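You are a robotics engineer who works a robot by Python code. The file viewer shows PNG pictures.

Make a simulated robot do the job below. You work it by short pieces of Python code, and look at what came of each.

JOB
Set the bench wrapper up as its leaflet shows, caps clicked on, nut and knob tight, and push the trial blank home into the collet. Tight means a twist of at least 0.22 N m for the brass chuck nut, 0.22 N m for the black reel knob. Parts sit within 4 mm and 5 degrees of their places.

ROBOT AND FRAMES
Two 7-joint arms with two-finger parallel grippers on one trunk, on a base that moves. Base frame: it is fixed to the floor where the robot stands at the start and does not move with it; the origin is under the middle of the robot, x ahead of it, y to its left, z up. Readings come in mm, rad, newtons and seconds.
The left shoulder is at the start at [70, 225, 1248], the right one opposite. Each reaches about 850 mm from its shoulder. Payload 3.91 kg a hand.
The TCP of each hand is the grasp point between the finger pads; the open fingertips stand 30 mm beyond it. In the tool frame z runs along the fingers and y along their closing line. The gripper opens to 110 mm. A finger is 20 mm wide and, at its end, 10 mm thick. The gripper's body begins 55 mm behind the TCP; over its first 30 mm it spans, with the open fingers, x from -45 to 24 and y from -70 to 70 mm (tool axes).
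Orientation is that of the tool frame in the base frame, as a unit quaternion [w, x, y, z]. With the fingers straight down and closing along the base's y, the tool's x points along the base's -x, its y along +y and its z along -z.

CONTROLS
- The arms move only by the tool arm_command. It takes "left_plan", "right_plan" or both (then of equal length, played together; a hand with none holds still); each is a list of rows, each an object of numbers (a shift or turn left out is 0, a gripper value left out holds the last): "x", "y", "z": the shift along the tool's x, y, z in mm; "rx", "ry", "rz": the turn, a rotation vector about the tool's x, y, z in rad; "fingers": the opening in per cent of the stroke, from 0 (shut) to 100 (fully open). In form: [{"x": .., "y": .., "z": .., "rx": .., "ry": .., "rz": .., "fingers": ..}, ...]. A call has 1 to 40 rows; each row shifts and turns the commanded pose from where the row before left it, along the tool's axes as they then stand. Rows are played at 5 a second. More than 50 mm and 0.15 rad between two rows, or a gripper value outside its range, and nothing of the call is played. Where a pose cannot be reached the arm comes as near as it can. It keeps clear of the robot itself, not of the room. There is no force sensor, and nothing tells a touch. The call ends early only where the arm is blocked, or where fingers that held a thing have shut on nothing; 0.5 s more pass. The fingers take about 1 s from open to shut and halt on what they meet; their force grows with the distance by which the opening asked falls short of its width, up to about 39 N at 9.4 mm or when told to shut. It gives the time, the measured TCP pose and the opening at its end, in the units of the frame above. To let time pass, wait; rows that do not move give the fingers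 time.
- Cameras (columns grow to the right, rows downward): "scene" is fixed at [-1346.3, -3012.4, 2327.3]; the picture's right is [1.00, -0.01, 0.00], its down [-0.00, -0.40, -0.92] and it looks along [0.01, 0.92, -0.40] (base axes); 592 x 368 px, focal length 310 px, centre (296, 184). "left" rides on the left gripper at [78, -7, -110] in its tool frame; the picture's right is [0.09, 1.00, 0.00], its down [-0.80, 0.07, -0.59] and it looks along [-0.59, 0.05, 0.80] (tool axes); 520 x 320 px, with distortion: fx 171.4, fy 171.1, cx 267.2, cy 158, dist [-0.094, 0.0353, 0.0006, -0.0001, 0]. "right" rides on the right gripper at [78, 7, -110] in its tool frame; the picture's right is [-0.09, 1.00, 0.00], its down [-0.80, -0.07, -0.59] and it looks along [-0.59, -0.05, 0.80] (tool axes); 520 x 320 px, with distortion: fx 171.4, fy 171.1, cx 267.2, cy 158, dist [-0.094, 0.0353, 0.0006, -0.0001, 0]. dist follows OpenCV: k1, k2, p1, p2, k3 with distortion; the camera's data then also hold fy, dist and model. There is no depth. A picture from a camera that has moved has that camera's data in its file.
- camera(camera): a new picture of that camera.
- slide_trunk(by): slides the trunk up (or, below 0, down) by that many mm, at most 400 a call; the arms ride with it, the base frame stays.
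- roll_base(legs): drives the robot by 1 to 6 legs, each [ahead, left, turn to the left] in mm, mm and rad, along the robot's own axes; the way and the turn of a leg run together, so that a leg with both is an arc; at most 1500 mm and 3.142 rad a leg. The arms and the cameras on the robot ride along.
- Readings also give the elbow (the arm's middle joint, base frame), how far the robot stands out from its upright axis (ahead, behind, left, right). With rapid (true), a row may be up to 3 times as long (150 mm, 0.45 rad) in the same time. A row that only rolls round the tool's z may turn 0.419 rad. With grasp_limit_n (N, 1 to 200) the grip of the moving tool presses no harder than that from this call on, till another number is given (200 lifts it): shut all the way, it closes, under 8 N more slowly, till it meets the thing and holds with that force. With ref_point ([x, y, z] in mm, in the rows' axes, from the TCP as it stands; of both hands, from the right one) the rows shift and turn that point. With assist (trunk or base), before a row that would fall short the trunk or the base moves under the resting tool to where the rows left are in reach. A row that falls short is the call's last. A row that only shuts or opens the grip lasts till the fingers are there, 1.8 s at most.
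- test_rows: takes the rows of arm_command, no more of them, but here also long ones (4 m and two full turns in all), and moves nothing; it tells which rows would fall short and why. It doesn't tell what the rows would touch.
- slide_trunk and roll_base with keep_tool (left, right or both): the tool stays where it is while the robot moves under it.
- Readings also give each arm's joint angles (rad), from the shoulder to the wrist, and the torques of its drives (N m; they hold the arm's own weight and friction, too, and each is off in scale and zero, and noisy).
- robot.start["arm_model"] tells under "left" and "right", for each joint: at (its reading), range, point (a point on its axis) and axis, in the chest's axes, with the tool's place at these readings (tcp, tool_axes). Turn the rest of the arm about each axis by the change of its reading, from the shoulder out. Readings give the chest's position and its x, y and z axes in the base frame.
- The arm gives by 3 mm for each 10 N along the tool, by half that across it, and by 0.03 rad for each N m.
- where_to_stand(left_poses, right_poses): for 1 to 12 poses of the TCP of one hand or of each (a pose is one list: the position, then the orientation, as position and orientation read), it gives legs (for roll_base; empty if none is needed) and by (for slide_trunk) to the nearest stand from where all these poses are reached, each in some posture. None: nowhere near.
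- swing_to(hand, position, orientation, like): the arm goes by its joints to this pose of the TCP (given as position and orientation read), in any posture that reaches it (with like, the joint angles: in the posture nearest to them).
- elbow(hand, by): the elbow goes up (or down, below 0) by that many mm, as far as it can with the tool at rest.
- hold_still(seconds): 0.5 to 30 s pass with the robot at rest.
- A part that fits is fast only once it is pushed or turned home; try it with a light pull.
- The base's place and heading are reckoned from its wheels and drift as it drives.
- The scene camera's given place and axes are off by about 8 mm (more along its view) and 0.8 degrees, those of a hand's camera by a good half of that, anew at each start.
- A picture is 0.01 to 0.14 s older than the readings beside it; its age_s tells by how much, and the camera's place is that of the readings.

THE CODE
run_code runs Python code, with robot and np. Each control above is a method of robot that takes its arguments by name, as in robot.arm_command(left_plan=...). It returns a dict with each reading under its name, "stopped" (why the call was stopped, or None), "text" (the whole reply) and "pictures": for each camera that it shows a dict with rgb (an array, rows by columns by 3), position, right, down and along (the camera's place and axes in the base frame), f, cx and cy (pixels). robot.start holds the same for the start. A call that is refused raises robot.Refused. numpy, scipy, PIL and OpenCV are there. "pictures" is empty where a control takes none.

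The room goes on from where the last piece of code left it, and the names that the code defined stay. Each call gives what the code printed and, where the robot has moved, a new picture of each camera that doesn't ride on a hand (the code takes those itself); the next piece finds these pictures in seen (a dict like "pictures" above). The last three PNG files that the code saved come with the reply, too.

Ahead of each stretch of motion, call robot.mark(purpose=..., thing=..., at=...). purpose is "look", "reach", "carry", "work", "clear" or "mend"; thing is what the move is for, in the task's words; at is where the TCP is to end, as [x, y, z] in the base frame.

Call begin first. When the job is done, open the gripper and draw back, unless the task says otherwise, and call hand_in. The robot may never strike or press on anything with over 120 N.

Request:
begin()

```text
The code runs in /workdir/runs/start0.
time_s: 0.0
left_position: [304.6, 37.7, 1185.7]
left_orientation: [-0.001, 0.001, 1.0, 0.0]
left_opening: 110.1
left_joint angles: [2.447, 0.442, -1.651, 2.175, -1.323, 0.813, -2.906]
left_joint torques: [10.37, 1.6, 5.64, -4.99, 0.03, -0.01, 0.02]
left_elbow: [251.8, 335.6, 1459.9]
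right_position: [381.1, -342.3, 1270.9]
right_orientation: [0.0, 0.0, 1.0, 0.001]
right_opening: 110.1
right_joint angles: [0.037, 2.55, 0.293, 1.868, -1.463, 1.018, 2.066]
right_joint torques: [9.91, 8.94, 5.37, -7.41, -0.04, 0.07, -0.07]
right_elbow: [78.3, -389.0, 1496.7]
trunk travel left (down, up): [-743.0, 197.0]
robot x, y, heading: [1.6, 4.2, 0.001]
stands out: [431.0, 265.0, 394.0, 466.0]
chest position: [3.2, -1.3, 1247.0]
chest axes: [[1.0, 0.0, -0.0028], [0.0, 1.0, 0.0009], [0.0028, -0.0009, 1.0]]
at 0 s; pictures: scene
```

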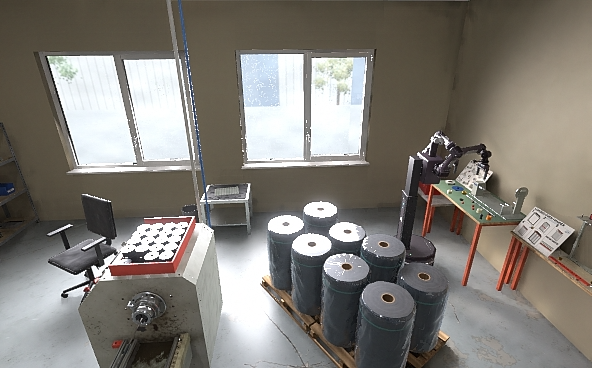

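```python
from PIL import Image
import cv2
def save(p,name,s=2):
    im=Image.fromarray(p['rgb'].astype(np.uint8)); im=im.resize((im.width*s,im.height*s),Image.LANCZOS); im.save(name)
print(robot.start.keys())
L=robot.camera(camera='left'); R=robot.camera(camera='right')
print(L['text'])
pl=L['pictures']['left']; pr=R['pictures']['right']
print({k:v for k,v in pl.items() if k!='rgb'})
save(pl,'l.png',3); save(pr,'r.png',3)
ps=robot.start['pictures']['scene']
Image.fromarray(ps['rgb']).crop((390,110,592,300)).resize((1212,1140),Image.LANCZOS).save('s.png')
print(robot.start['arm_model'])
```

```text
dict_keys(['stopped', 'text', 'time_s', 'left_position', 'left_orientation', 'left_opening', 'left_joint angles', 'left_joint torques', 'left_elbow', 'right_position', 'right_orientation', 'right_opening', 'right_joint angles', 'right_joint torques', 'right_elbow', 'trunk travel left (down, up)', 'robot x, y, heading', 'stands out', 'chest position', 'chest axes', 'pictures', 'arm_model'])
taken
{'position': array([ 228.2,   30. , 1295. ]), 'right': array([-0.0872,  0.9962,  0.0016]), 'down': array([0.8018, 0.0693, 0.5935]), 'along': array([ 0.5911,  0.0531, -0.8049]), 'f': 171.4, 'cx': 267.2, 'cy': 158.0, 'fy': 171.1, 'dist': array([-0.094 ,  0.0353,  0.0006, -0.0001,  0.    ]), 'model': 'radial', 'age_s': 0.039}
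{'left': {'at': [2.44643, 0.44122, -1.65178, 2.17555, -1.32348, 0.81332, -2.90545], 'range': [[-1.15192, 2.96706], [-0.40143, 2.56563], [-2.56563, 2.56563], [0.03491, 2.51327], [-1.46608, 1.46608], [-2.00713, 2.00713], [-3.00197, 3.00197]], 'point': [[66.5, 156.2, 0.2], [66.5, 226.2, 0.2], [118.4, 264.7, 62.8], [246.3, 336.5, 214.4], [244.4, 52.7, 181.2], [297.6, 39.9, 129.9], [297.8, 39.9, 74.9]], 'axis': [[0.0, -1.0, 0.0009], [-0.7698, 0.0006, 0.6383], [-0.5772, -0.4276, -0.6957], [0.7452, 0.0725, -0.6629], [-0.6647, 0.1604, -0.7297], [0.2342, 0.9722, 0.0004], [-0.0045, 0.0007, 1.0]], 'slides': [False, False, False, False, False, False, False], 'tcp': [298.4, 39.8, -60.1], 'tool_axes': [[-1.0, 0.0003, -0.0045], [0.0004, 1.0, -0.0007], [0.0045, -0.0007, -1.0]]}, 'right': {'at': [0.03718, 2.54993, 0.29287, 1.8668, -1.46328, 1.017, 2.06577], 'range': [[-1.15192, 2.96706], [-0.40143, 2.56563], [-2.56563, 2.56563], [0.03491, 2.51327], [-1.46608, 1.46608], [-2.00713, 2.00713], [-3.00197, 3.00197]], 'point': [[66.5, -153.8, 0.5], [66.5, -223.8, 0.6], [63.5, -273.9, 75.3], [75.5, -386.1, 253.5], [342.2, -283.7, 255.9], [372.7, -339.8, 216.6], [373.0, -339.8, 161.6]], 'axis': [[0.0, -1.0, 0.0009], [-0.9992, 0.0, -0.0401], [-0.0333, -0.5569, 0.8299], [-0.3099, 0.7952, 0.5212], [0.2453, -0.4627, 0.8519], [0.88, 0.4749, 0.0046], [0.0052, -0.0001, -1.0]], 'slides': [False, False, False, False, False, False, False], 'tcp': [373.7, -339.8, 26.6], 'tool_axes': [[-1.0, 0.0, -0.0052], [0.0, 1.0, -0.0001], [0.0052, -0.0001, -1.0]]}}
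at 0 s; pictures: l.png, r.png, s.png
```

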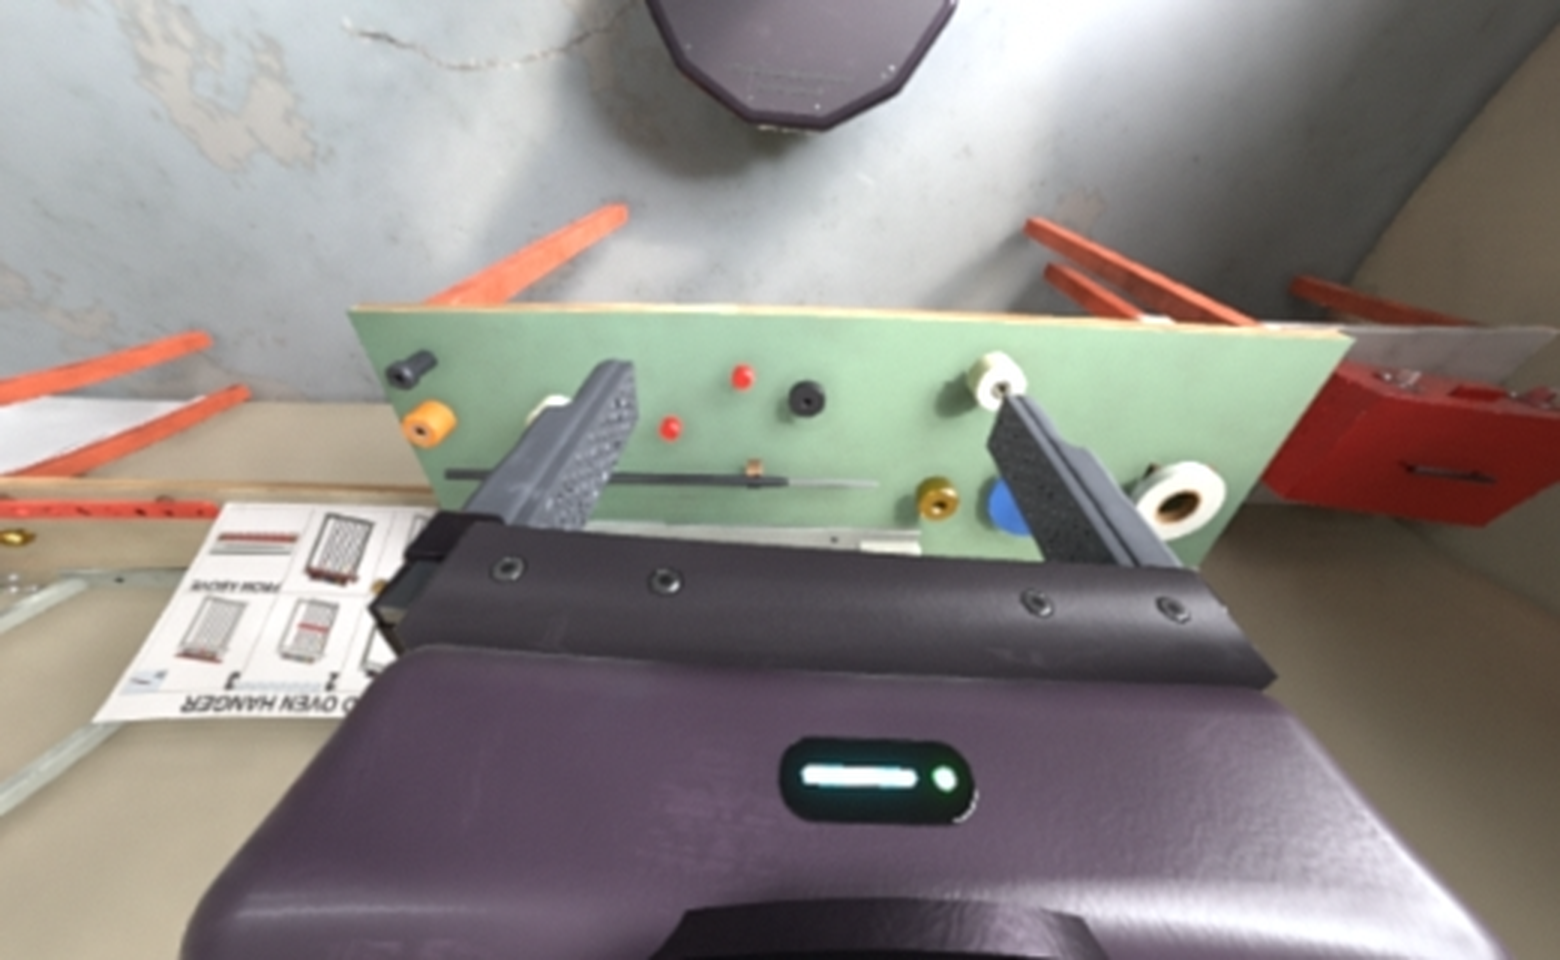

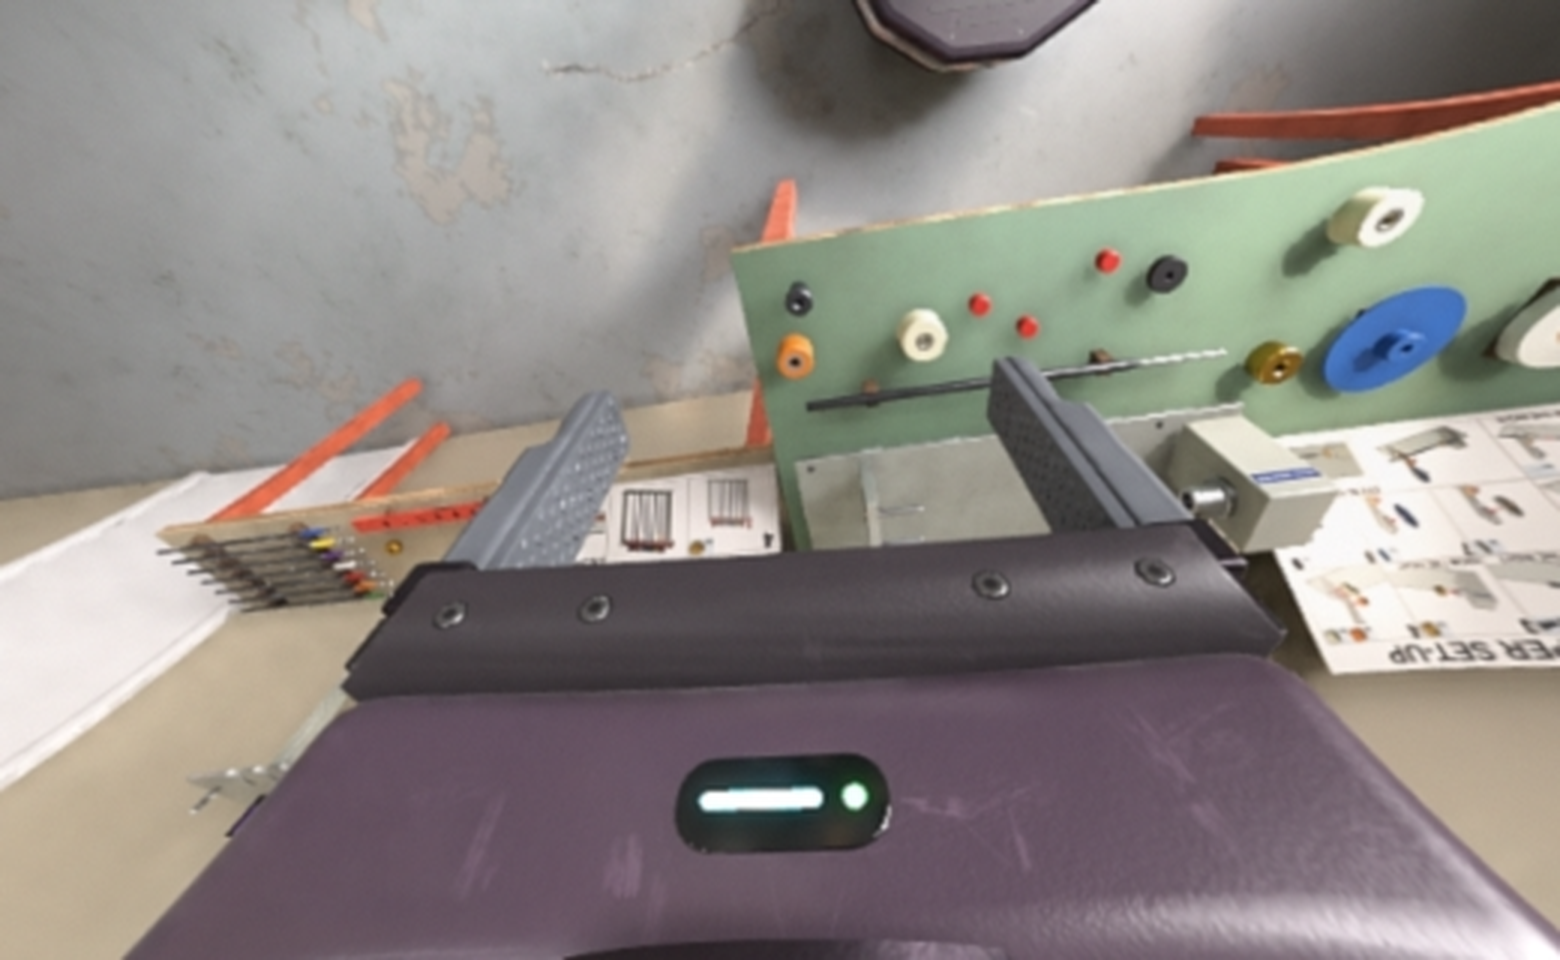

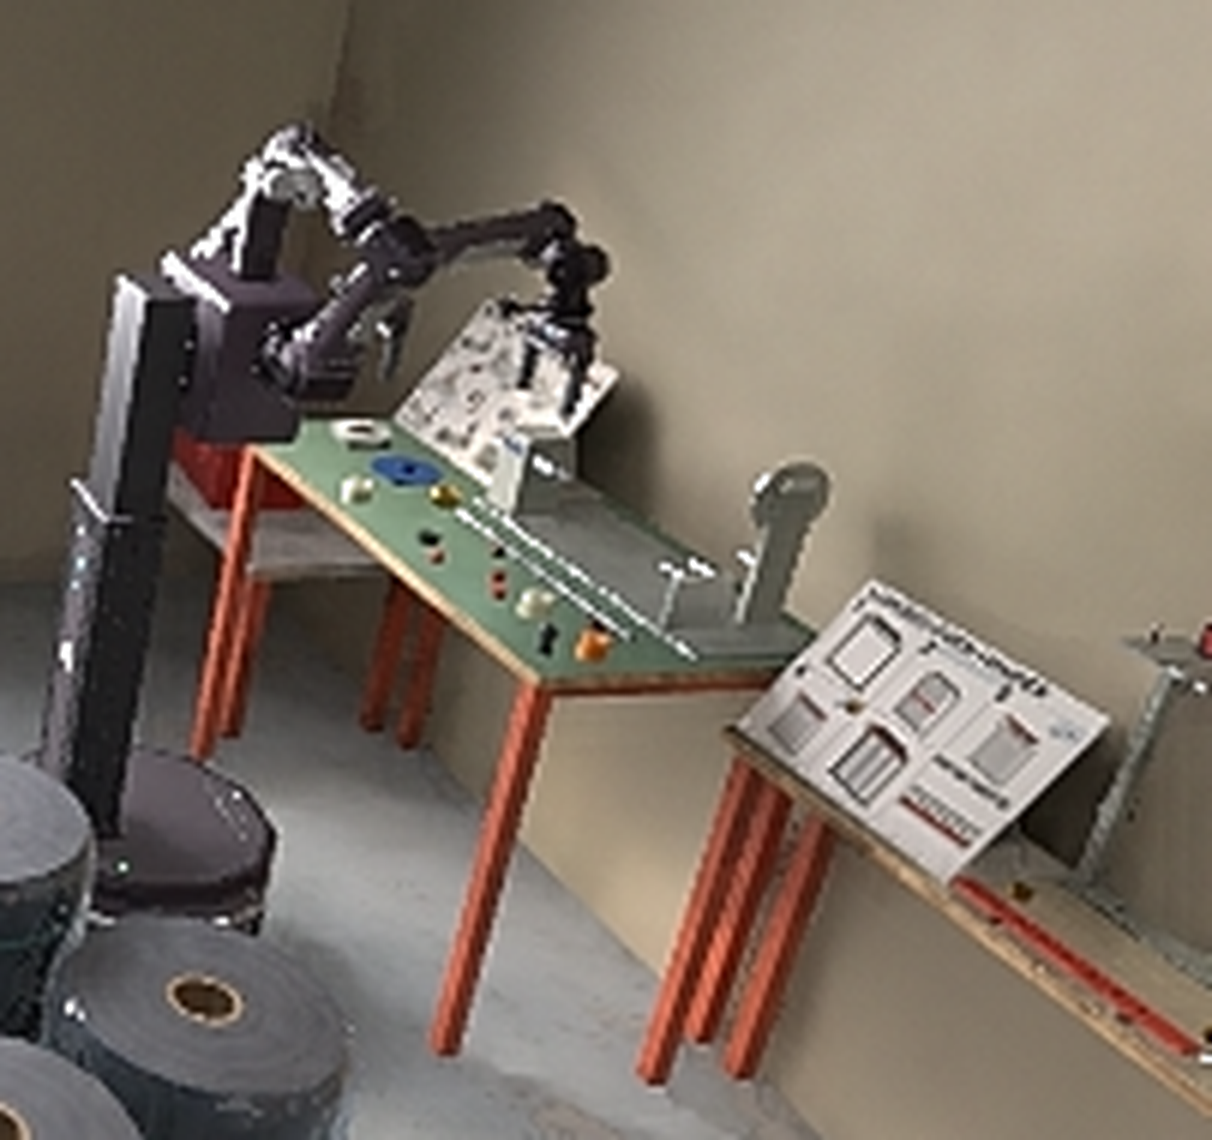

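```python
from scipy.spatial.transform import Rotation as Rot
np.set_printoptions(precision=2,suppress=True,linewidth=160)
def Kd(p):
    K=np.array([[p['f'],0,p['cx']],[0,p.get('fy',p['f']),p['cy']],[0,0,1.]])
    d=np.array(p.get('dist',np.zeros(5)),float)
    return K,d
def Rc(p): return np.array([p['right'],p['down'],p['along']],float).T
def ray(p,u,v):
    K,d=Kd(p)
    x=cv2.undistortPointsIter(np.array([[[u,v]]],float),K,d,None,None,(cv2.TERM_CRITERIA_COUNT|cv2.TERM_CRITERIA_EPS,100,1e-9))[0,0]
    r=Rc(p)@np.array([x[0],x[1],1.]); return np.array(p['position'],float),r/np.linalg.norm(r)
def proj(p,P):
    K,d=Kd(p); P=np.atleast_2d(np.array(P,float))
    c=(P-np.array(p['position']))@Rc(p)
    uv,_=cv2.projectPoints(c,np.zeros(3),np.zeros(3),K,d); return uv[:,0]
def tri(obs):
    A=np.zeros((3,3));b=np.zeros(3);rs=[]
    for p,u,v in obs:
        o,r=ray(p,u,v);M=np.eye(3)-np.outer(r,r);A+=M;b+=M@o;rs.append((o,r))
    X=np.linalg.solve(A,b)
    return X,[round(float(np.linalg.norm(np.cross(X-o,r))),1) for o,r in rs]
def onplane(p,u,v,ax,val):
    o,r=ray(p,u,v); return o+r*(val-o[ax])/r[ax]
def s3(x,y): return ((x+.5)/3-.5,(y+.5)/3-.5)
pts={'corner':((349,312),(731,253)),'collet_top':((402,376),(799,302)),'orange_top':((421,430),(795,361)),'red1':((743,378),(1109,260)),'red2':((670,430),(1029,327)),'knob':((807,399),(1170,274)),'white1':((1002,390),(1391,217)),'brass':((939,503),(1280,365)),'blank_r':((446,473),(808,407)),'blank_l':((878,485),(1225,352)),'hole':((834,540),(1160,425)),'basecorner':((919,531),(1243,404))}
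for k,(a,b) in pts.items(): print(k,*tri([(pl,*s3(*a)),(pr,*s3(*b))]))
```

```text
corner [ 429.04 -424.78  788.45] [1.3, 1.3]
collet_top [ 474.56 -353.87  837.17] [0.4, 0.4]
orange_top [ 546.04 -365.24  826.83] [0.3, 0.3]
red1 [464.03 -10.92 808.07] [2.2, 2.2]
red2 [534.14 -90.09 809.36] [1.3, 1.3]
knob [479.88  57.24 816.25] [1.0, 1.0]
white1 [437.37 247.25 838.43] [3.6, 3.6]
brass [596.11 224.3  828.55] [1.5, 1.5]
blank_r [ 606.05 -355.65  827.05] [1.2, 1.2]
blank_l [573.65 146.67 830.14] [2.3, 2.3]
hole [681.38 110.79 812.76] [1.0, 1.0]
basecorner [659.27 218.   809.98] [1.0, 1.0]
at 0 s; pictures: none, as the robot has not moved
```

```python
def sc(x,y): return (390+(x+.5)/6-.5,110+(y+.5)/6-.5)
print(tri([(ps,*sc(617,372)),(pr,*s3(1333,672))]))
print('corner',proj(ps,[429,-425,790]),sc(541,684))
print('orange',proj(ps,[546,-365,810]),sc(594,645))
print('brass',proj(ps,[596,224,810]),sc(445,495))
print(onplane(ps,*sc(395,418),2,790), onplane(ps,*sc(240,443),2,790),onplane(ps,*sc(541,684),2,790))
for q in [(1280,437),(1560,403)]: print(onplane(pr,*s3(*q),2,795))
for q in [(797,461),(870,455),(884,545)]: print(onplane(pr,*s3(*q),2,805))
for q in [(1354,341),(1200,565),(1180,503),(1020,505)]: print(onplane(pl,*s3(*q),2,792))
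for q in [(790,490),(745,555),(700,568),(672,570),(760,625)]: print(onplane(ps,*sc(*q),1,-330))
```

```text
(array([ 934.69,  296.67, 1028.34]), [3.7, 3.7])
corner [[478.05 221.66]] (479.75, 223.58333333333331)
orange [[487.08 216.72]] (488.5833333333333, 217.08333333333331)
brass [[462.32 191.31]] (463.75, 192.08333333333331)
[714.2  629.33 790.  ] [330.72 498.66 790.  ] [ 425.73 -461.22  790.  ]
[726.99 310.11 795.  ]
[704.51 633.75 795.  ]
[ 701.51 -378.    805.  ]
[ 700.5 -278.5  805. ]
[ 872.15 -258.48  805.  ]
[366.9  639.45 792.  ]
[711.72 663.52 792.  ]
[600.27 566.54 792.  ]
[621.42 347.54 792.  ]
[ 830.84 -330.   1068.4 ]
[ 791.56 -330.    952.11]
[ 724.65 -330.    928.6 ]
[ 679.83 -330.    925.09]
[ 853.18 -330.    822.36]
at 0 s; pictures: none, as the robot has not moved
```

```python
from scipy.spatial.transform import Slerp
def q2R(q): return Rot.from_quat([q[1],q[2],q[3],q[0]]).as_matrix()
def R2q(R):
    q=Rot.from_matrix(R).as_quat(); return [float(q[3]),float(q[0]),float(q[1]),float(q[2])]
def rv(a,deg): a=np.array(a,float); return Rot.from_rotvec(a/np.linalg.norm(a)*np.radians(deg)).as_matrix()
DOWN=np.diag([-1.,1,-1])
last=dict(robot.start)
def meas(h): return np.array(last[h+'_position'],float),q2R(last[h+'_orientation'])
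cmd={h:meas(h) for h in('left','right')}
def upd(r):
    for k,v in r.items():
        if k!='pictures': last[k]=v
def path(start,wps,v=40,w=0.13,n=None,ease=True):
    """poses along waypoints; wps: list of (p,R)"""
    P=[start]+[(np.array(a[0],float),a[1]) for a in wps]
    c=[0]
    for a,b in zip(P[:-1],P[1:]):
        c.append(c[-1]+max(np.linalg.norm(b[0]-a[0])/v,Rot.from_matrix(a[1].T@b[1]).magnitude()/w,1e-6))
    T=c[-1]
    if n is None: n=int(np.ceil(T+(1.0 if (ease and T>1.5) else 0)-1e-6)); n=max(n,1)
    wt=np.ones(n)
    if ease and n>=3: wt[0]=wt[-1]=0.5
    s=np.cumsum(wt)/wt.sum()*T
    out=[]
    for t in s:
        i=min(max(np.searchsorted(c,t)-1,0),len(P)-2); f=min(1,(t-c[i])/(c[i+1]-c[i]))
        a,b=P[i],P[i+1]
        out.append((a[0]+(b[0]-a[0])*f,a[1]@Rot.from_rotvec(Rot.from_matrix(a[1].T@b[1]).as_rotvec()*f).as_matrix()))
    return out
def torows(start,poses,fingers=None):
    rows=[];p,R=start
    for i,(p2,R2) in enumerate(poses):
        d=R.T@(p2-p); r=Rot.from_matrix(R.T@R2).as_rotvec()
        row=dict(x=float(d[0]),y=float(d[1]),z=float(d[2]),rx=float(r[0]),ry=float(r[1]),rz=float(r[2]))
        rows.append(row);p,R=p2,R2
    if fingers is not None:
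        if isinstance(fingers,dict):
            for i,f in fingers.items(): rows[i]['fingers']=float(f)/1.1
        else: rows[0]['fingers']=float(min(100,fingers/1.1))
    return rows
def report(h):
    p,R=meas(h);pc,Rc_=cmd[h]
    print(h,'pos',p,'err',p-pc,'rot err deg',np.degrees(Rot.from_matrix(R@Rc_.T).as_rotvec()),'open',last[h+'_opening'],'stopped',last['stopped'],'t',last['time_s'])
    print('   q',np.array(last[h+'_joint angles']),'tq',np.array(last[h+'_joint torques']))
def play(h,poses,fingers=None,**kw):
    rows=torows(cmd[h],poses,fingers)
    r=robot.arm_command(**{h+'_plan':rows},**kw); upd(r); cmd[h]=poses[-1]
    report(h)
    if r['stopped']: print(r['text'])
    return r
def go(h,wps,fingers=None,v=40,w=0.13,**kw): return play(h,path(cmd[h],wps,v,w),fingers,**kw)
def test(h,wps,v=40,w=0.13):
    r=robot.test_rows(**{h+'_plan':torows(cmd[h],path(cmd[h],wps,v,w))}); print(r['text']); return r
pics={}
def shot(h,name,s=3,flip=True):
    r=robot.camera(camera=h);p=r['pictures'][h];p['tcp']=meas(h);p['hand']=h;pics[name]=p
    show(name,s=s,flip=flip);return p
def show(name,s=3,flip=True):
    im=Image.fromarray(pics[name]['rgb'].astype(np.uint8)); im=im.resize((im.width*s,im.height*s),Image.LANCZOS)
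    if flip: im=im.rotate(180)
    im.save(name+'.png')
pl['tcp']=meas('left');pr['tcp']=meas('right');pl['hand']='left';pr['hand']='right';pics['l0']=pl;pics['r0']=pr
Rl=rv([0,0,1],0)@rv([0,1,0],-22)@DOWN
tgt=(np.array([690,470,1070.]),Rl)
test('left',[tgt])
```

```text
left hand would fall short: row 4, 5, 6, 7, 8, 9, 10, 11, 12, 13, 14, 15, 16 (row 4: joint 1, 7 at its end (1 is at the shoulder); short by 36.0 mm and 0.017 rad; another posture of the arm reaches the last pose; with assist the robot looks for a place from which the rows are in reach)
at 0 s; pictures: scene
```

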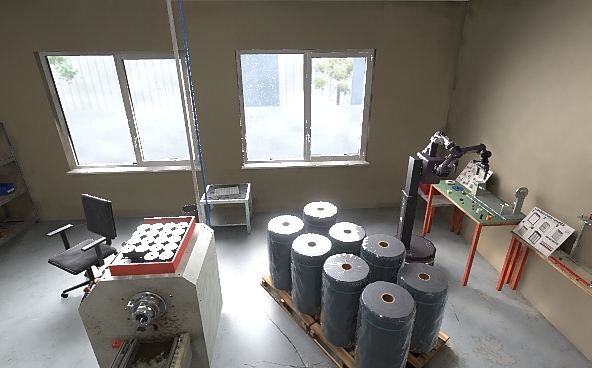

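```python
from scipy.optimize import least_squares, minimize
AM=robot.start['arm_model']
AMn={h:{k:np.array(v,float) for k,v in AM[h].items()} for h in AM}
for h in AMn: AMn[h]['axis']/=np.linalg.norm(AMn[h]['axis'],axis=1)[:,None]
def chest(): return np.array(last['chest position'],float),np.array(last['chest axes'],float).T
def rod(a,t):
    K=np.array([[0,-a[2],a[1]],[a[2],0,-a[0]],[-a[1],a[0],0]]); return np.eye(3)+np.sin(t)*K+(1-np.cos(t))*K@K
def fk(h,q,ch=None,full=False):
    m=AMn[h]; cp,cR=ch if ch is not None else chest()
    R=cR.copy();t=cp.copy();pts=[];axs=[]
    for i in range(7):
        a=m['axis'][i];p=m['point'][i]
        pts.append(R@p+t);axs.append(R@a)
        Ri=rod(a,q[i]-m['at'][i]); t=t+R@(p-Ri@p); R=R@Ri
    P=R@m['tcp']+t; Rt=R@m['tool_axes'].T
    return (P,Rt,np.array(pts),np.array(axs)) if full else (P,Rt)
def logR(R): return Rot.from_matrix(R).as_rotvec()
def ik(h,p,R,q0,ch=None,it=150,centre=0.3):
    lo,hi=AMn[h]['range'].T; q=np.clip(np.array(q0,float),lo,hi); mid=(lo+hi)/2;half=(hi-lo)/2
    for k in range(it):
        P,Rt,pts,axs=fk(h,q,ch,True)
        e=np.r_[(p-P)/300,logR(R@Rt.T)]
        J=np.vstack([np.cross(axs,P-pts).T/300,axs.T])
        n=np.linalg.norm(e)
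        if n>0.3: e=e*0.3/n
        Ji=J.T@np.linalg.inv(J@J.T+1e-4*np.eye(6))
        u=(q-mid)/half
        g=-centre*u**5/half if k<it-8 else np.zeros(7)
        dq=Ji@e+(np.eye(7)-Ji@J)@g
        m=np.abs(dq).max()
        if m>0.3: dq*=0.3/m
        q=np.clip(q+dq,lo,hi)
        if m<2e-4 and n<1e-3: break
    P,Rt=fk(h,q,ch)
    return q,np.linalg.norm(P-p),np.linalg.norm(logR(R@Rt.T)),np.minimum(q-lo,hi-q).min()
rng=np.random.default_rng(0)
def iks(h,p,R,ch=None,n=25,pr_=True):
    lo,hi=AMn[h]['range'].T;S=[]
    for i in range(n):
        q,ep,er,mg=ik(h,np.array(p,float),R,rng.uniform(lo,hi),ch)
        if ep<1 and er<0.01 and not any(np.abs(q-s[0]).max()<0.3 for s in S): S.append((q,mg))
    S.sort(key=lambda s:-s[1])
    if pr_:
        for q,mg in S: print('  ',q,'margin %.2f'%mg,'elbow',fk(h,q,ch,True)[2][3])
    return S
for h in('left','right'):
    print(fk(h,last[h+'_joint angles'])[0],meas(h)[0])
    P,Rt,pts,axs=fk(h,np.zeros(7),(np.zeros(3),np.eye(3)),True);print(P,Rt,pts,axs,sep='\n')
S=iks('left',*tgt)
```

```text
[ 301.63   38.28 1186.63] [ 304.6   37.7 1185.7]
[  68.94  225.29 -849.91]
[[-1.  0.  0.]
 [ 0.  1. -0.]
 [-0. -0. -1.]]
[[  66.5   156.2     0.2 ]
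 [  66.54  226.2     0.09]
 [  66.83  226.14  -89.88]
 [  87.4   225.91 -299.82]
 [  68.15  225.6  -584.91]
 [  68.37  225.52 -659.91]
 [  68.58  225.44 -714.91]]
[[ 0. -1.  0.]
 [ 1.  0.  0.]
 [-0.  0.  1.]
 [ 0. -1.  0.]
 [ 1.  0.  0.]
 [-0. -1.  0.]
 [-0.  0.  1.]]
[ 376.7  -340.8  1271.92] [ 381.1 -342.3 1270.9]
[  68.92 -224.64 -849.33]
[[-1. -0.  0.]
 [-0.  1. -0.]
 [-0. -0. -1.]]
[[  66.5  -153.8     0.5 ]
 [  66.5  -223.8     0.6 ]
 [  66.76 -223.91  -89.39]
 [  87.35 -224.06 -299.31]
 [  68.1  -224.37 -584.35]
 [  68.36 -224.46 -659.33]
 [  68.52 -224.53 -714.33]]
[[ 0. -1.  0.]
 [-1.  0. -0.]
 [ 0. -0. -1.]
 [-0. -1.  0.]
 [-1.  0. -0.]
 [-0. -1.  0.]
 [ 0. -0. -1.]]
   [ 1.09  0.26  0.23  0.88  0.68 -1.64 -1.03] margin 0.37 elbow [ 334.29  307.87 1130.89]
   [ 1.04  0.31  0.44  0.92 -0.52 -1.65 -0.01] margin 0.36 elbow [ 323.24  324.83 1120.11]
   [ 1.82  0.67 -1.99  0.61 -1.18  0.34  1.6 ] margin 0.28 elbow [ 310.33  397.13 1300.4 ]
   [ 1.8   0.22  1.95  0.53  1.26  0.21 -2.39] margin 0.21 elbow [ 352.49  308.86 1305.32]
   [-1.08  2.52  0.5   0.86 -0.73  0.66  2.07] margin 0.04 elbow [ 298.56  391.51 1348.23]
at 0 s; pictures: none, as the robot has not moved
```

```python
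b=onplane(pr,*s3(1185,425),2,805);print(b)
for q in [(1270,490),(1245,553),(1222,500),(1190,499)]: print(onplane(pr,*s3(*q),1,b[1]))
q0=np.array(last['left_joint angles']);q1=ik('left',*tgt,[1.04,0.4,0.1,0.9,-0.1,-1.6,-0.3]);print(q1)
for t in np.linspace(0,1,11):
    P,R=fk('left',q0+(q1[0]-q0)*t);print(P,R[:,2])
```

```text
[688.3 152.  805. ]
[680.05 152.   958.77]
[765.71 152.   971.58]
[734.34 152.   910.02]
[770.   152.   864.25]
(array([ 1.02,  0.29,  0.4 ,  0.97, -0.22, -1.66, -0.26]), np.float64(1.1570374347603401e-06), np.float64(1.2889385242959455e-09), np.float64(0.34408074954063217))
[ 301.63   38.28 1186.63] [ 0. -0. -1.]
[ 330.88  -54.17 1239.49] [ 0.14 -0.35 -0.92]
[ 356.99 -124.19 1328.14] [ 0.24 -0.68 -0.69]
[ 394.35 -149.39 1439.35] [ 0.33 -0.88 -0.35]
[ 454.31 -117.21 1546.63] [ 0.47 -0.88  0.01]
[ 537.71  -29.54 1617.18] [ 0.67 -0.69  0.27]
[ 631.73   96.95 1623.22] [ 0.87 -0.38  0.31]
[ 713.29  235.4  1552.98] [ 0.99 -0.07  0.12]
[ 757.88  356.65 1416.47] [ 0.96  0.15 -0.25]
[ 750.    438.06 1242.81] [ 0.74  0.17 -0.66]
[ 690.  470. 1070.] [ 0.37  0.   -0.93]
at 0 s; pictures: none, as the robot has not moved
```

```python
def swing(h,p,R,like=None):
    kw={} if like is None else dict(like=[float(x) for x in like])
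    r=robot.swing_to(hand=h,position=[float(x) for x in p],orientation=R2q(R),**kw);upd(r);cmd[h]=(np.array(p,float),R);report(h)
    if r['stopped']: print(r['text'])
    return r
def mark(purpose,thing,at): robot.mark(purpose=purpose,thing=thing,at=[float(x) for x in at])
tgt=(np.array([705,480,1060.]),Rl)
mark('look','leaflet',tgt[0])
r=swing('left',*tgt,like=q1[0]);print(r['text'])
p=shot('left','l1')
```

```text
left pos [ 704.6  480.1 1059.5] err [-0.4  0.1 -0.5] rot err deg [-0.09 -0.01 -0.13] open 110.1 stopped None t 6.5
   q [ 1.06  0.31  0.38  0.87 -0.16 -1.61 -0.33] tq [21.5   3.9  -1.16  7.32 -0.03  0.3   0.06]
time_s: 6.5
left_position: [704.6, 480.1, 1059.5]
left_orientation: [0.191, 0.001, 0.982, -0.001]
left_opening: 110.1
left_joint angles: [1.059, 0.311, 0.377, 0.874, -0.159, -1.606, -0.325]
left_joint torques: [21.5, 3.9, -1.16, 7.32, -0.03, 0.3, 0.06]
left_elbow: [325.2, 326.5, 1124.5]
right_position: [380.3, -341.4, 1272.2]
right_orientation: [-0.001, 0.0, 1.0, 0.001]
right_opening: 110.1
right_joint angles: [0.044, 2.552, 0.291, 1.868, -1.468, 1.021, 2.059]
right_joint torques: [9.52, 8.7, 4.89, -7.24, -0.01, 0.05, 0.0]
right_elbow: [78.8, -385.3, 1499.3]
trunk travel left (down, up): [-743.0, 197.0]
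robot x, y, heading: [1.6, 4.2, 0.001]
stands out: [726.0, 265.0, 550.0, 463.0]
chest position: [4.1, 0.8, 1246.3]
chest axes: [[1.0, 0.0, -0.0039], [0.0, 1.0, -0.0003], [0.0039, 0.0003, 1.0]]
at 6 s; pictures: scene, l1.png
```

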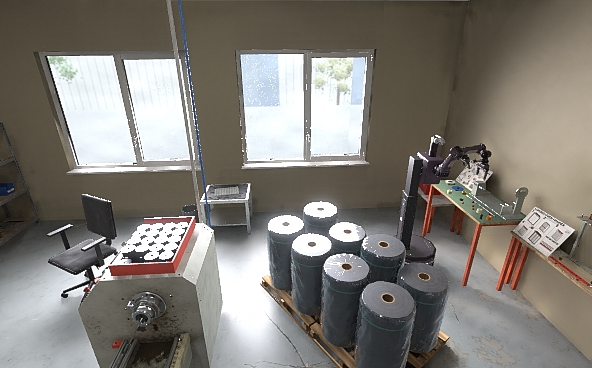

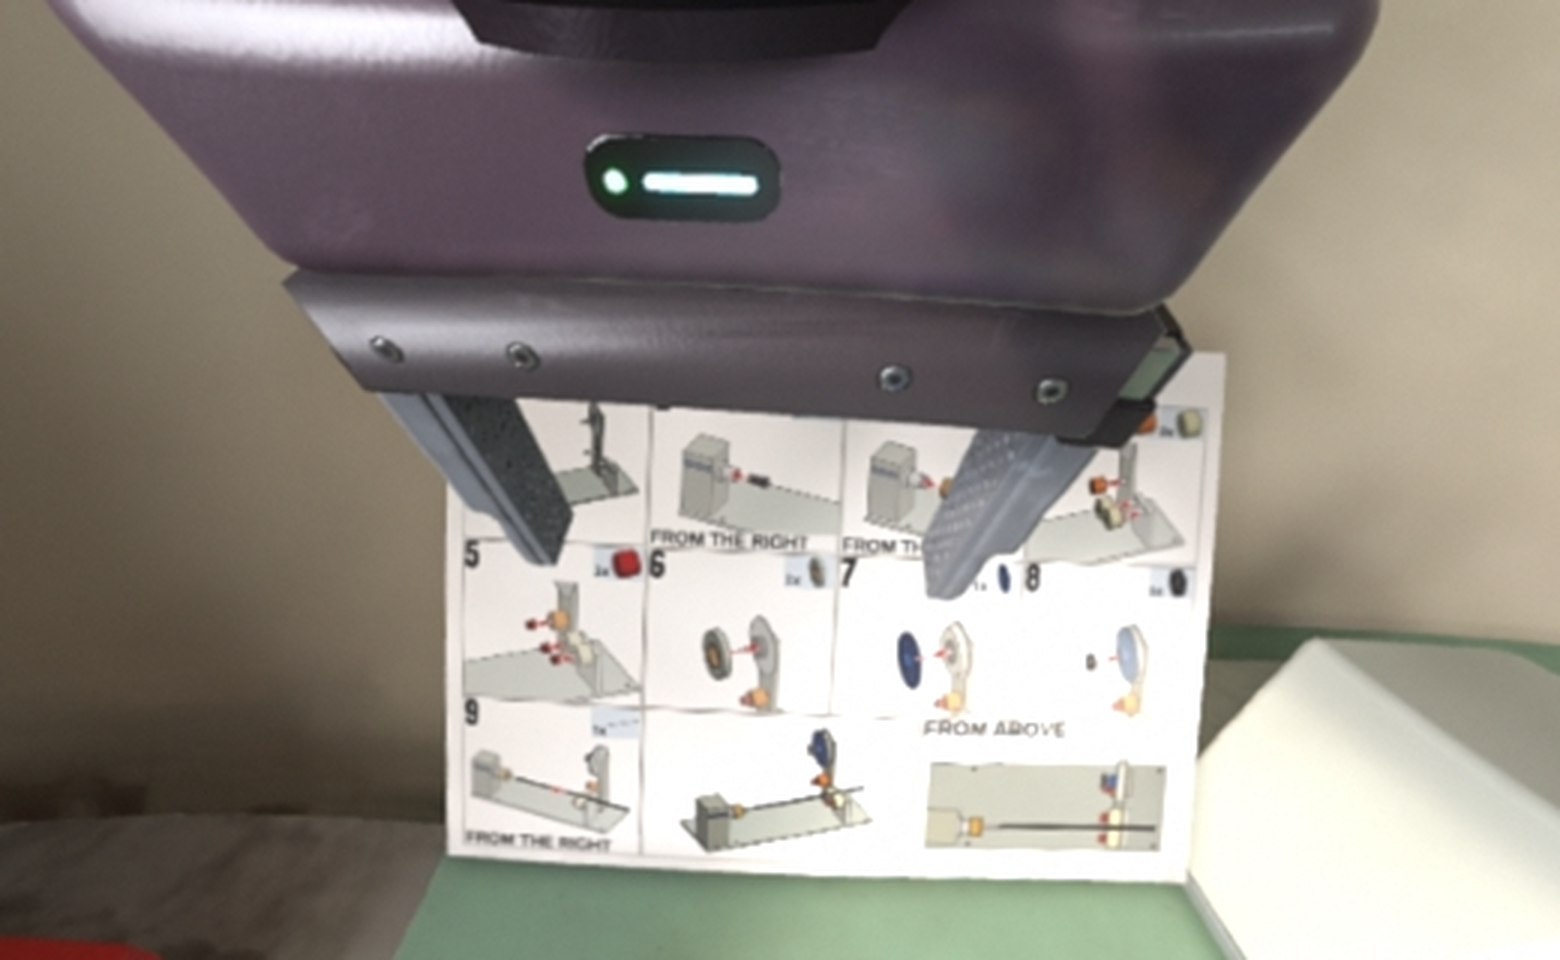

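```python
def shot(h,name,s=3,flip=True,n=4,out=True):
    ims=[]
    for i in range(n):
        r=robot.camera(camera=h);p=r['pictures'][h];ims.append(p['rgb'].astype(float))
    p=dict(p);p['rgb']=np.mean(ims,0);p['tcp']=meas(h);p['hand']=h;p['flip']=flip;p['q']=np.array(last[h+'_joint angles']);p['open']=last[h+'_opening'];pics[name]=p
    if out: show(name,s=s,flip=flip)
    return p
def crop(name,box,z=3,out='c.png',flip=None,gamma=1,pts=None,grid=True):
    """box in 3x display coords; z extra zoom"""
    p=pics[name]; flip=p.get('flip',False) if flip is None else flip
    a=p['rgb'].astype(np.float32)
    if flip:a=a[::-1,::-1]
    x0,y0,x1,y1=box;W,H=int((x1-x0)*z),int((y1-y0)*z)
    xs=(x0+(np.arange(W)+.5)/z)/3-.5;ys=(y0+(np.arange(H)+.5)/z)/3-.5
    X,Y=np.meshgrid(xs,ys)
    im=cv2.remap(np.ascontiguousarray(a),X.astype(np.float32),Y.astype(np.float32),cv2.INTER_CUBIC)
    im=(255*(np.clip(im,0,255)/255)**gamma).astype(np.uint8)
    if grid:
        st=10 if z>=6 else (20 if z>=3 else 50)
        for x in range(int(np.ceil(x0/st))*st,int(x1),st):
            cv2.line(im,(int((x-x0)*z),0),(int((x-x0)*z),8),(255,255,0),1);cv2.putText(im,str(x),(int((x-x0)*z)-14,22),0,0.4,(255,0,255),1)
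        for y in range(int(np.ceil(y0/st))*st,int(y1),st):
            cv2.line(im,(0,int((y-y0)*z)),(8,int((y-y0)*z)),(255,255,0),1);cv2.putText(im,str(y),(10,int((y-y0)*z)+4),0,0.4,(255,0,255),1)
    if pts is not None:
        for q in D(name,pts):
            if np.all(np.abs(q)<1e4): cv2.circle(im,(int(round((q[0]-x0)*z*8)),int(round((q[1]-y0)*z*8))),10,(0,255,255),-1,cv2.LINE_AA,3)
    if out: Image.fromarray(im).save(out)
    return im
def U(name,x,y):
    p=pics[name]
    if p.get('flip',False): x,y=1560-x,960-y
    return (p,x/3-.5,y/3-.5)
def D(name,P):
    p=pics[name];uv=(proj(p,P)+.5)*3
    return np.array([1560,960])-uv if p.get('flip',False) else uv
shot('left','l1',n=8,out=False)
crop('l1',(440,390,850,720),3.5,'a.png',gamma=1.6,grid=False);crop('l1',(820,390,1230,720),3.5,'b.png',gamma=1.6,grid=False);crop('l1',(440,690,1200,880),2.2,'c.png',gamma=1.6,grid=False);
```

```text
at 6 s; pictures: a.png, b.png, c.png
```

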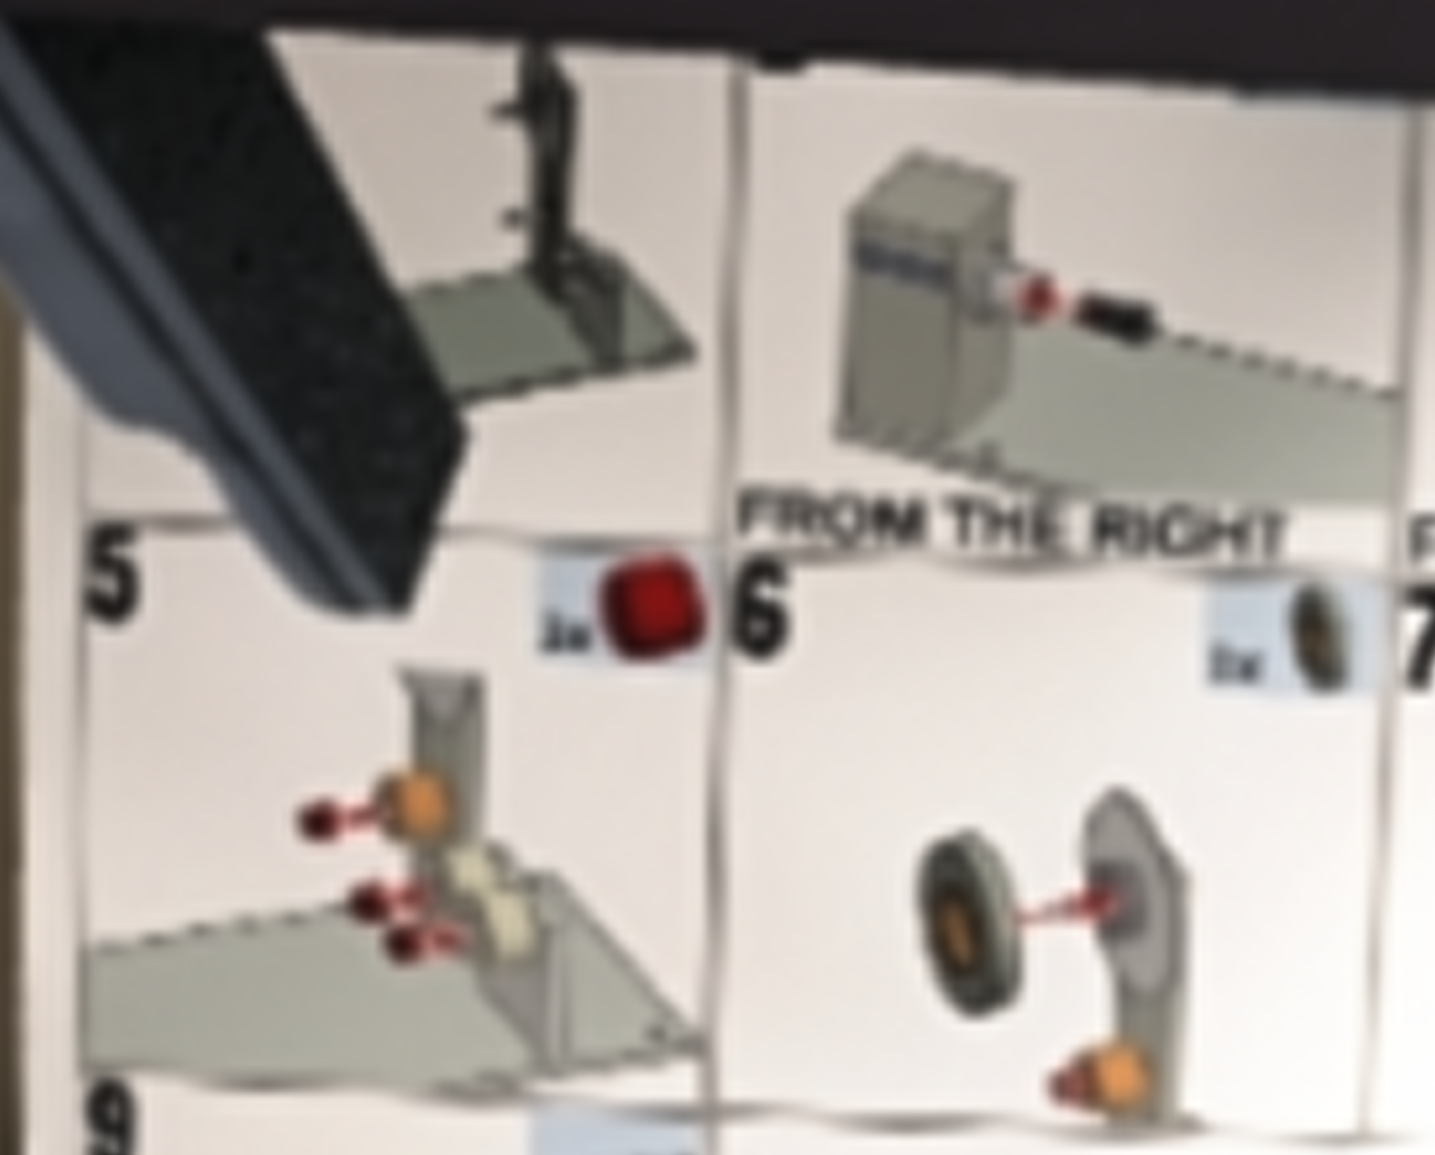

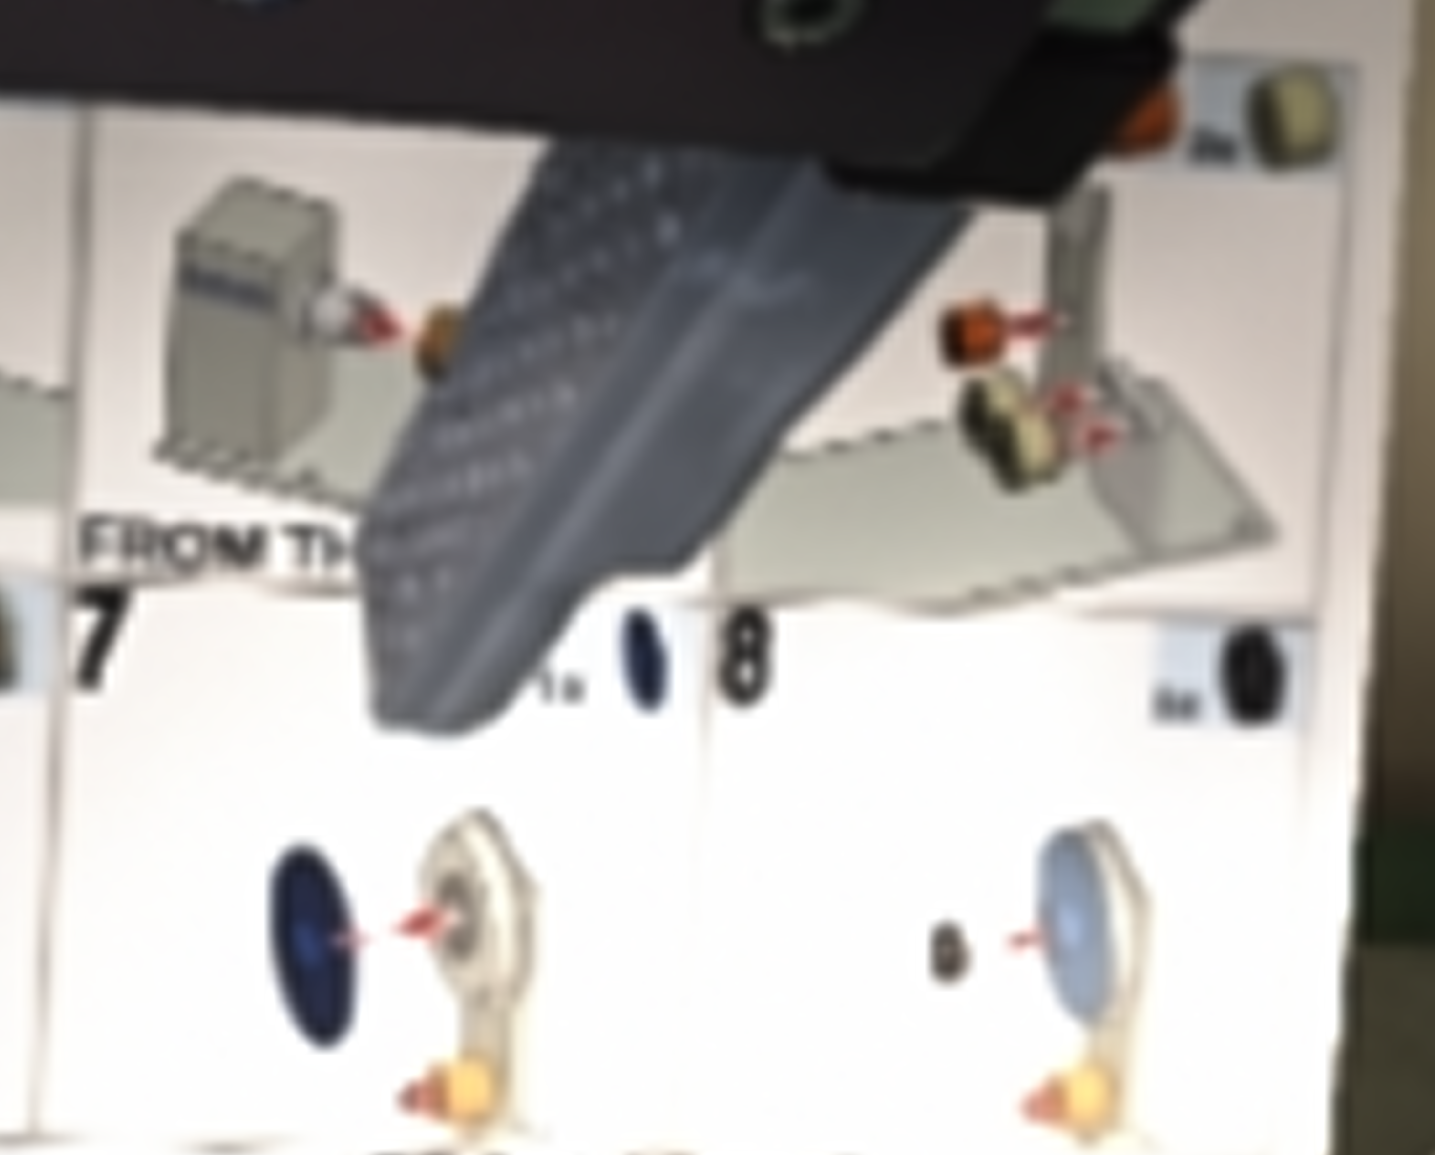

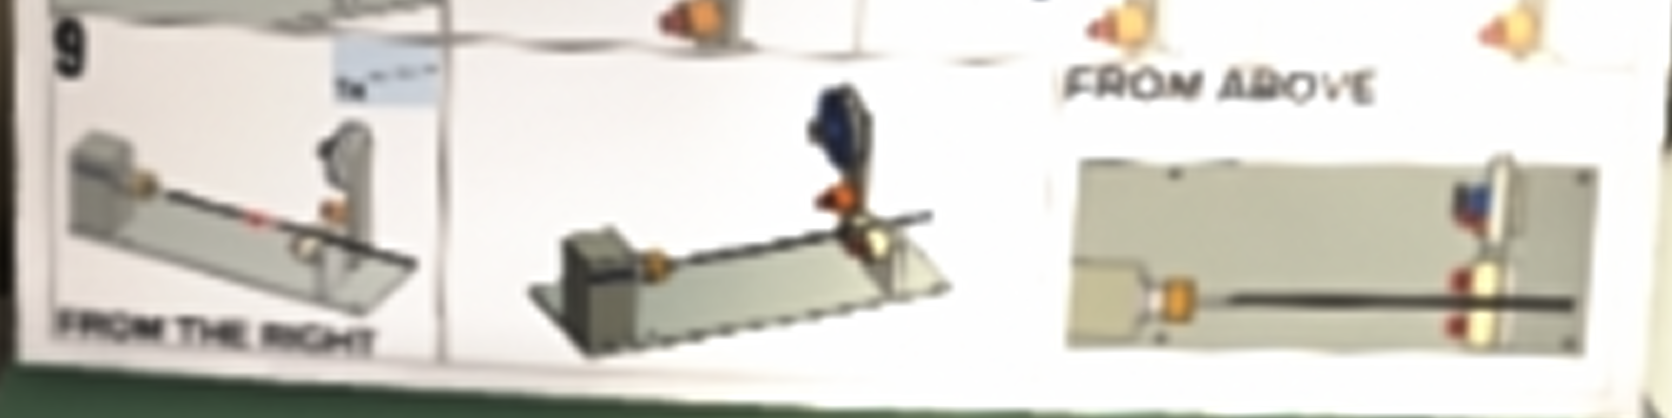

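```python
Z=[0,0,1]
def ori(yaw,tilt=0): return rv(Z,yaw)@rv([0,1,0],-tilt)@DOWN
tgt=(np.array([500,400,1090.]),ori(-50,30))
print(ik('left',*tgt,last['left_joint angles']))
r=test('left',[tgt])
if 'fall short' not in r['text'] or 'no row' in r['text']:
    mark('clear','leaflet',tgt[0]); go('left',[tgt]); shot('left','l2')
```

```text
(array([ 0.74,  0.  ,  0.71,  1.82,  0.09, -2.01, -1.51]), np.float64(67.18509602054246), np.float64(0.3536211338079103), np.float64(0.0))
every row is in reach
left pos [ 498.6  397.2 1089.7] err [-1.4 -2.8 -0.3] rot err deg [-0.19  0.3  -0.04] open 110.1 stopped None t 10.9
   q [ 1.53  1.43 -1.27  1.66 -1.4   0.32  1.  ] tq [11.07  0.33  9.28 -0.19  0.8   0.31  0.06]
at 11 s; pictures: scene, l2.png
```

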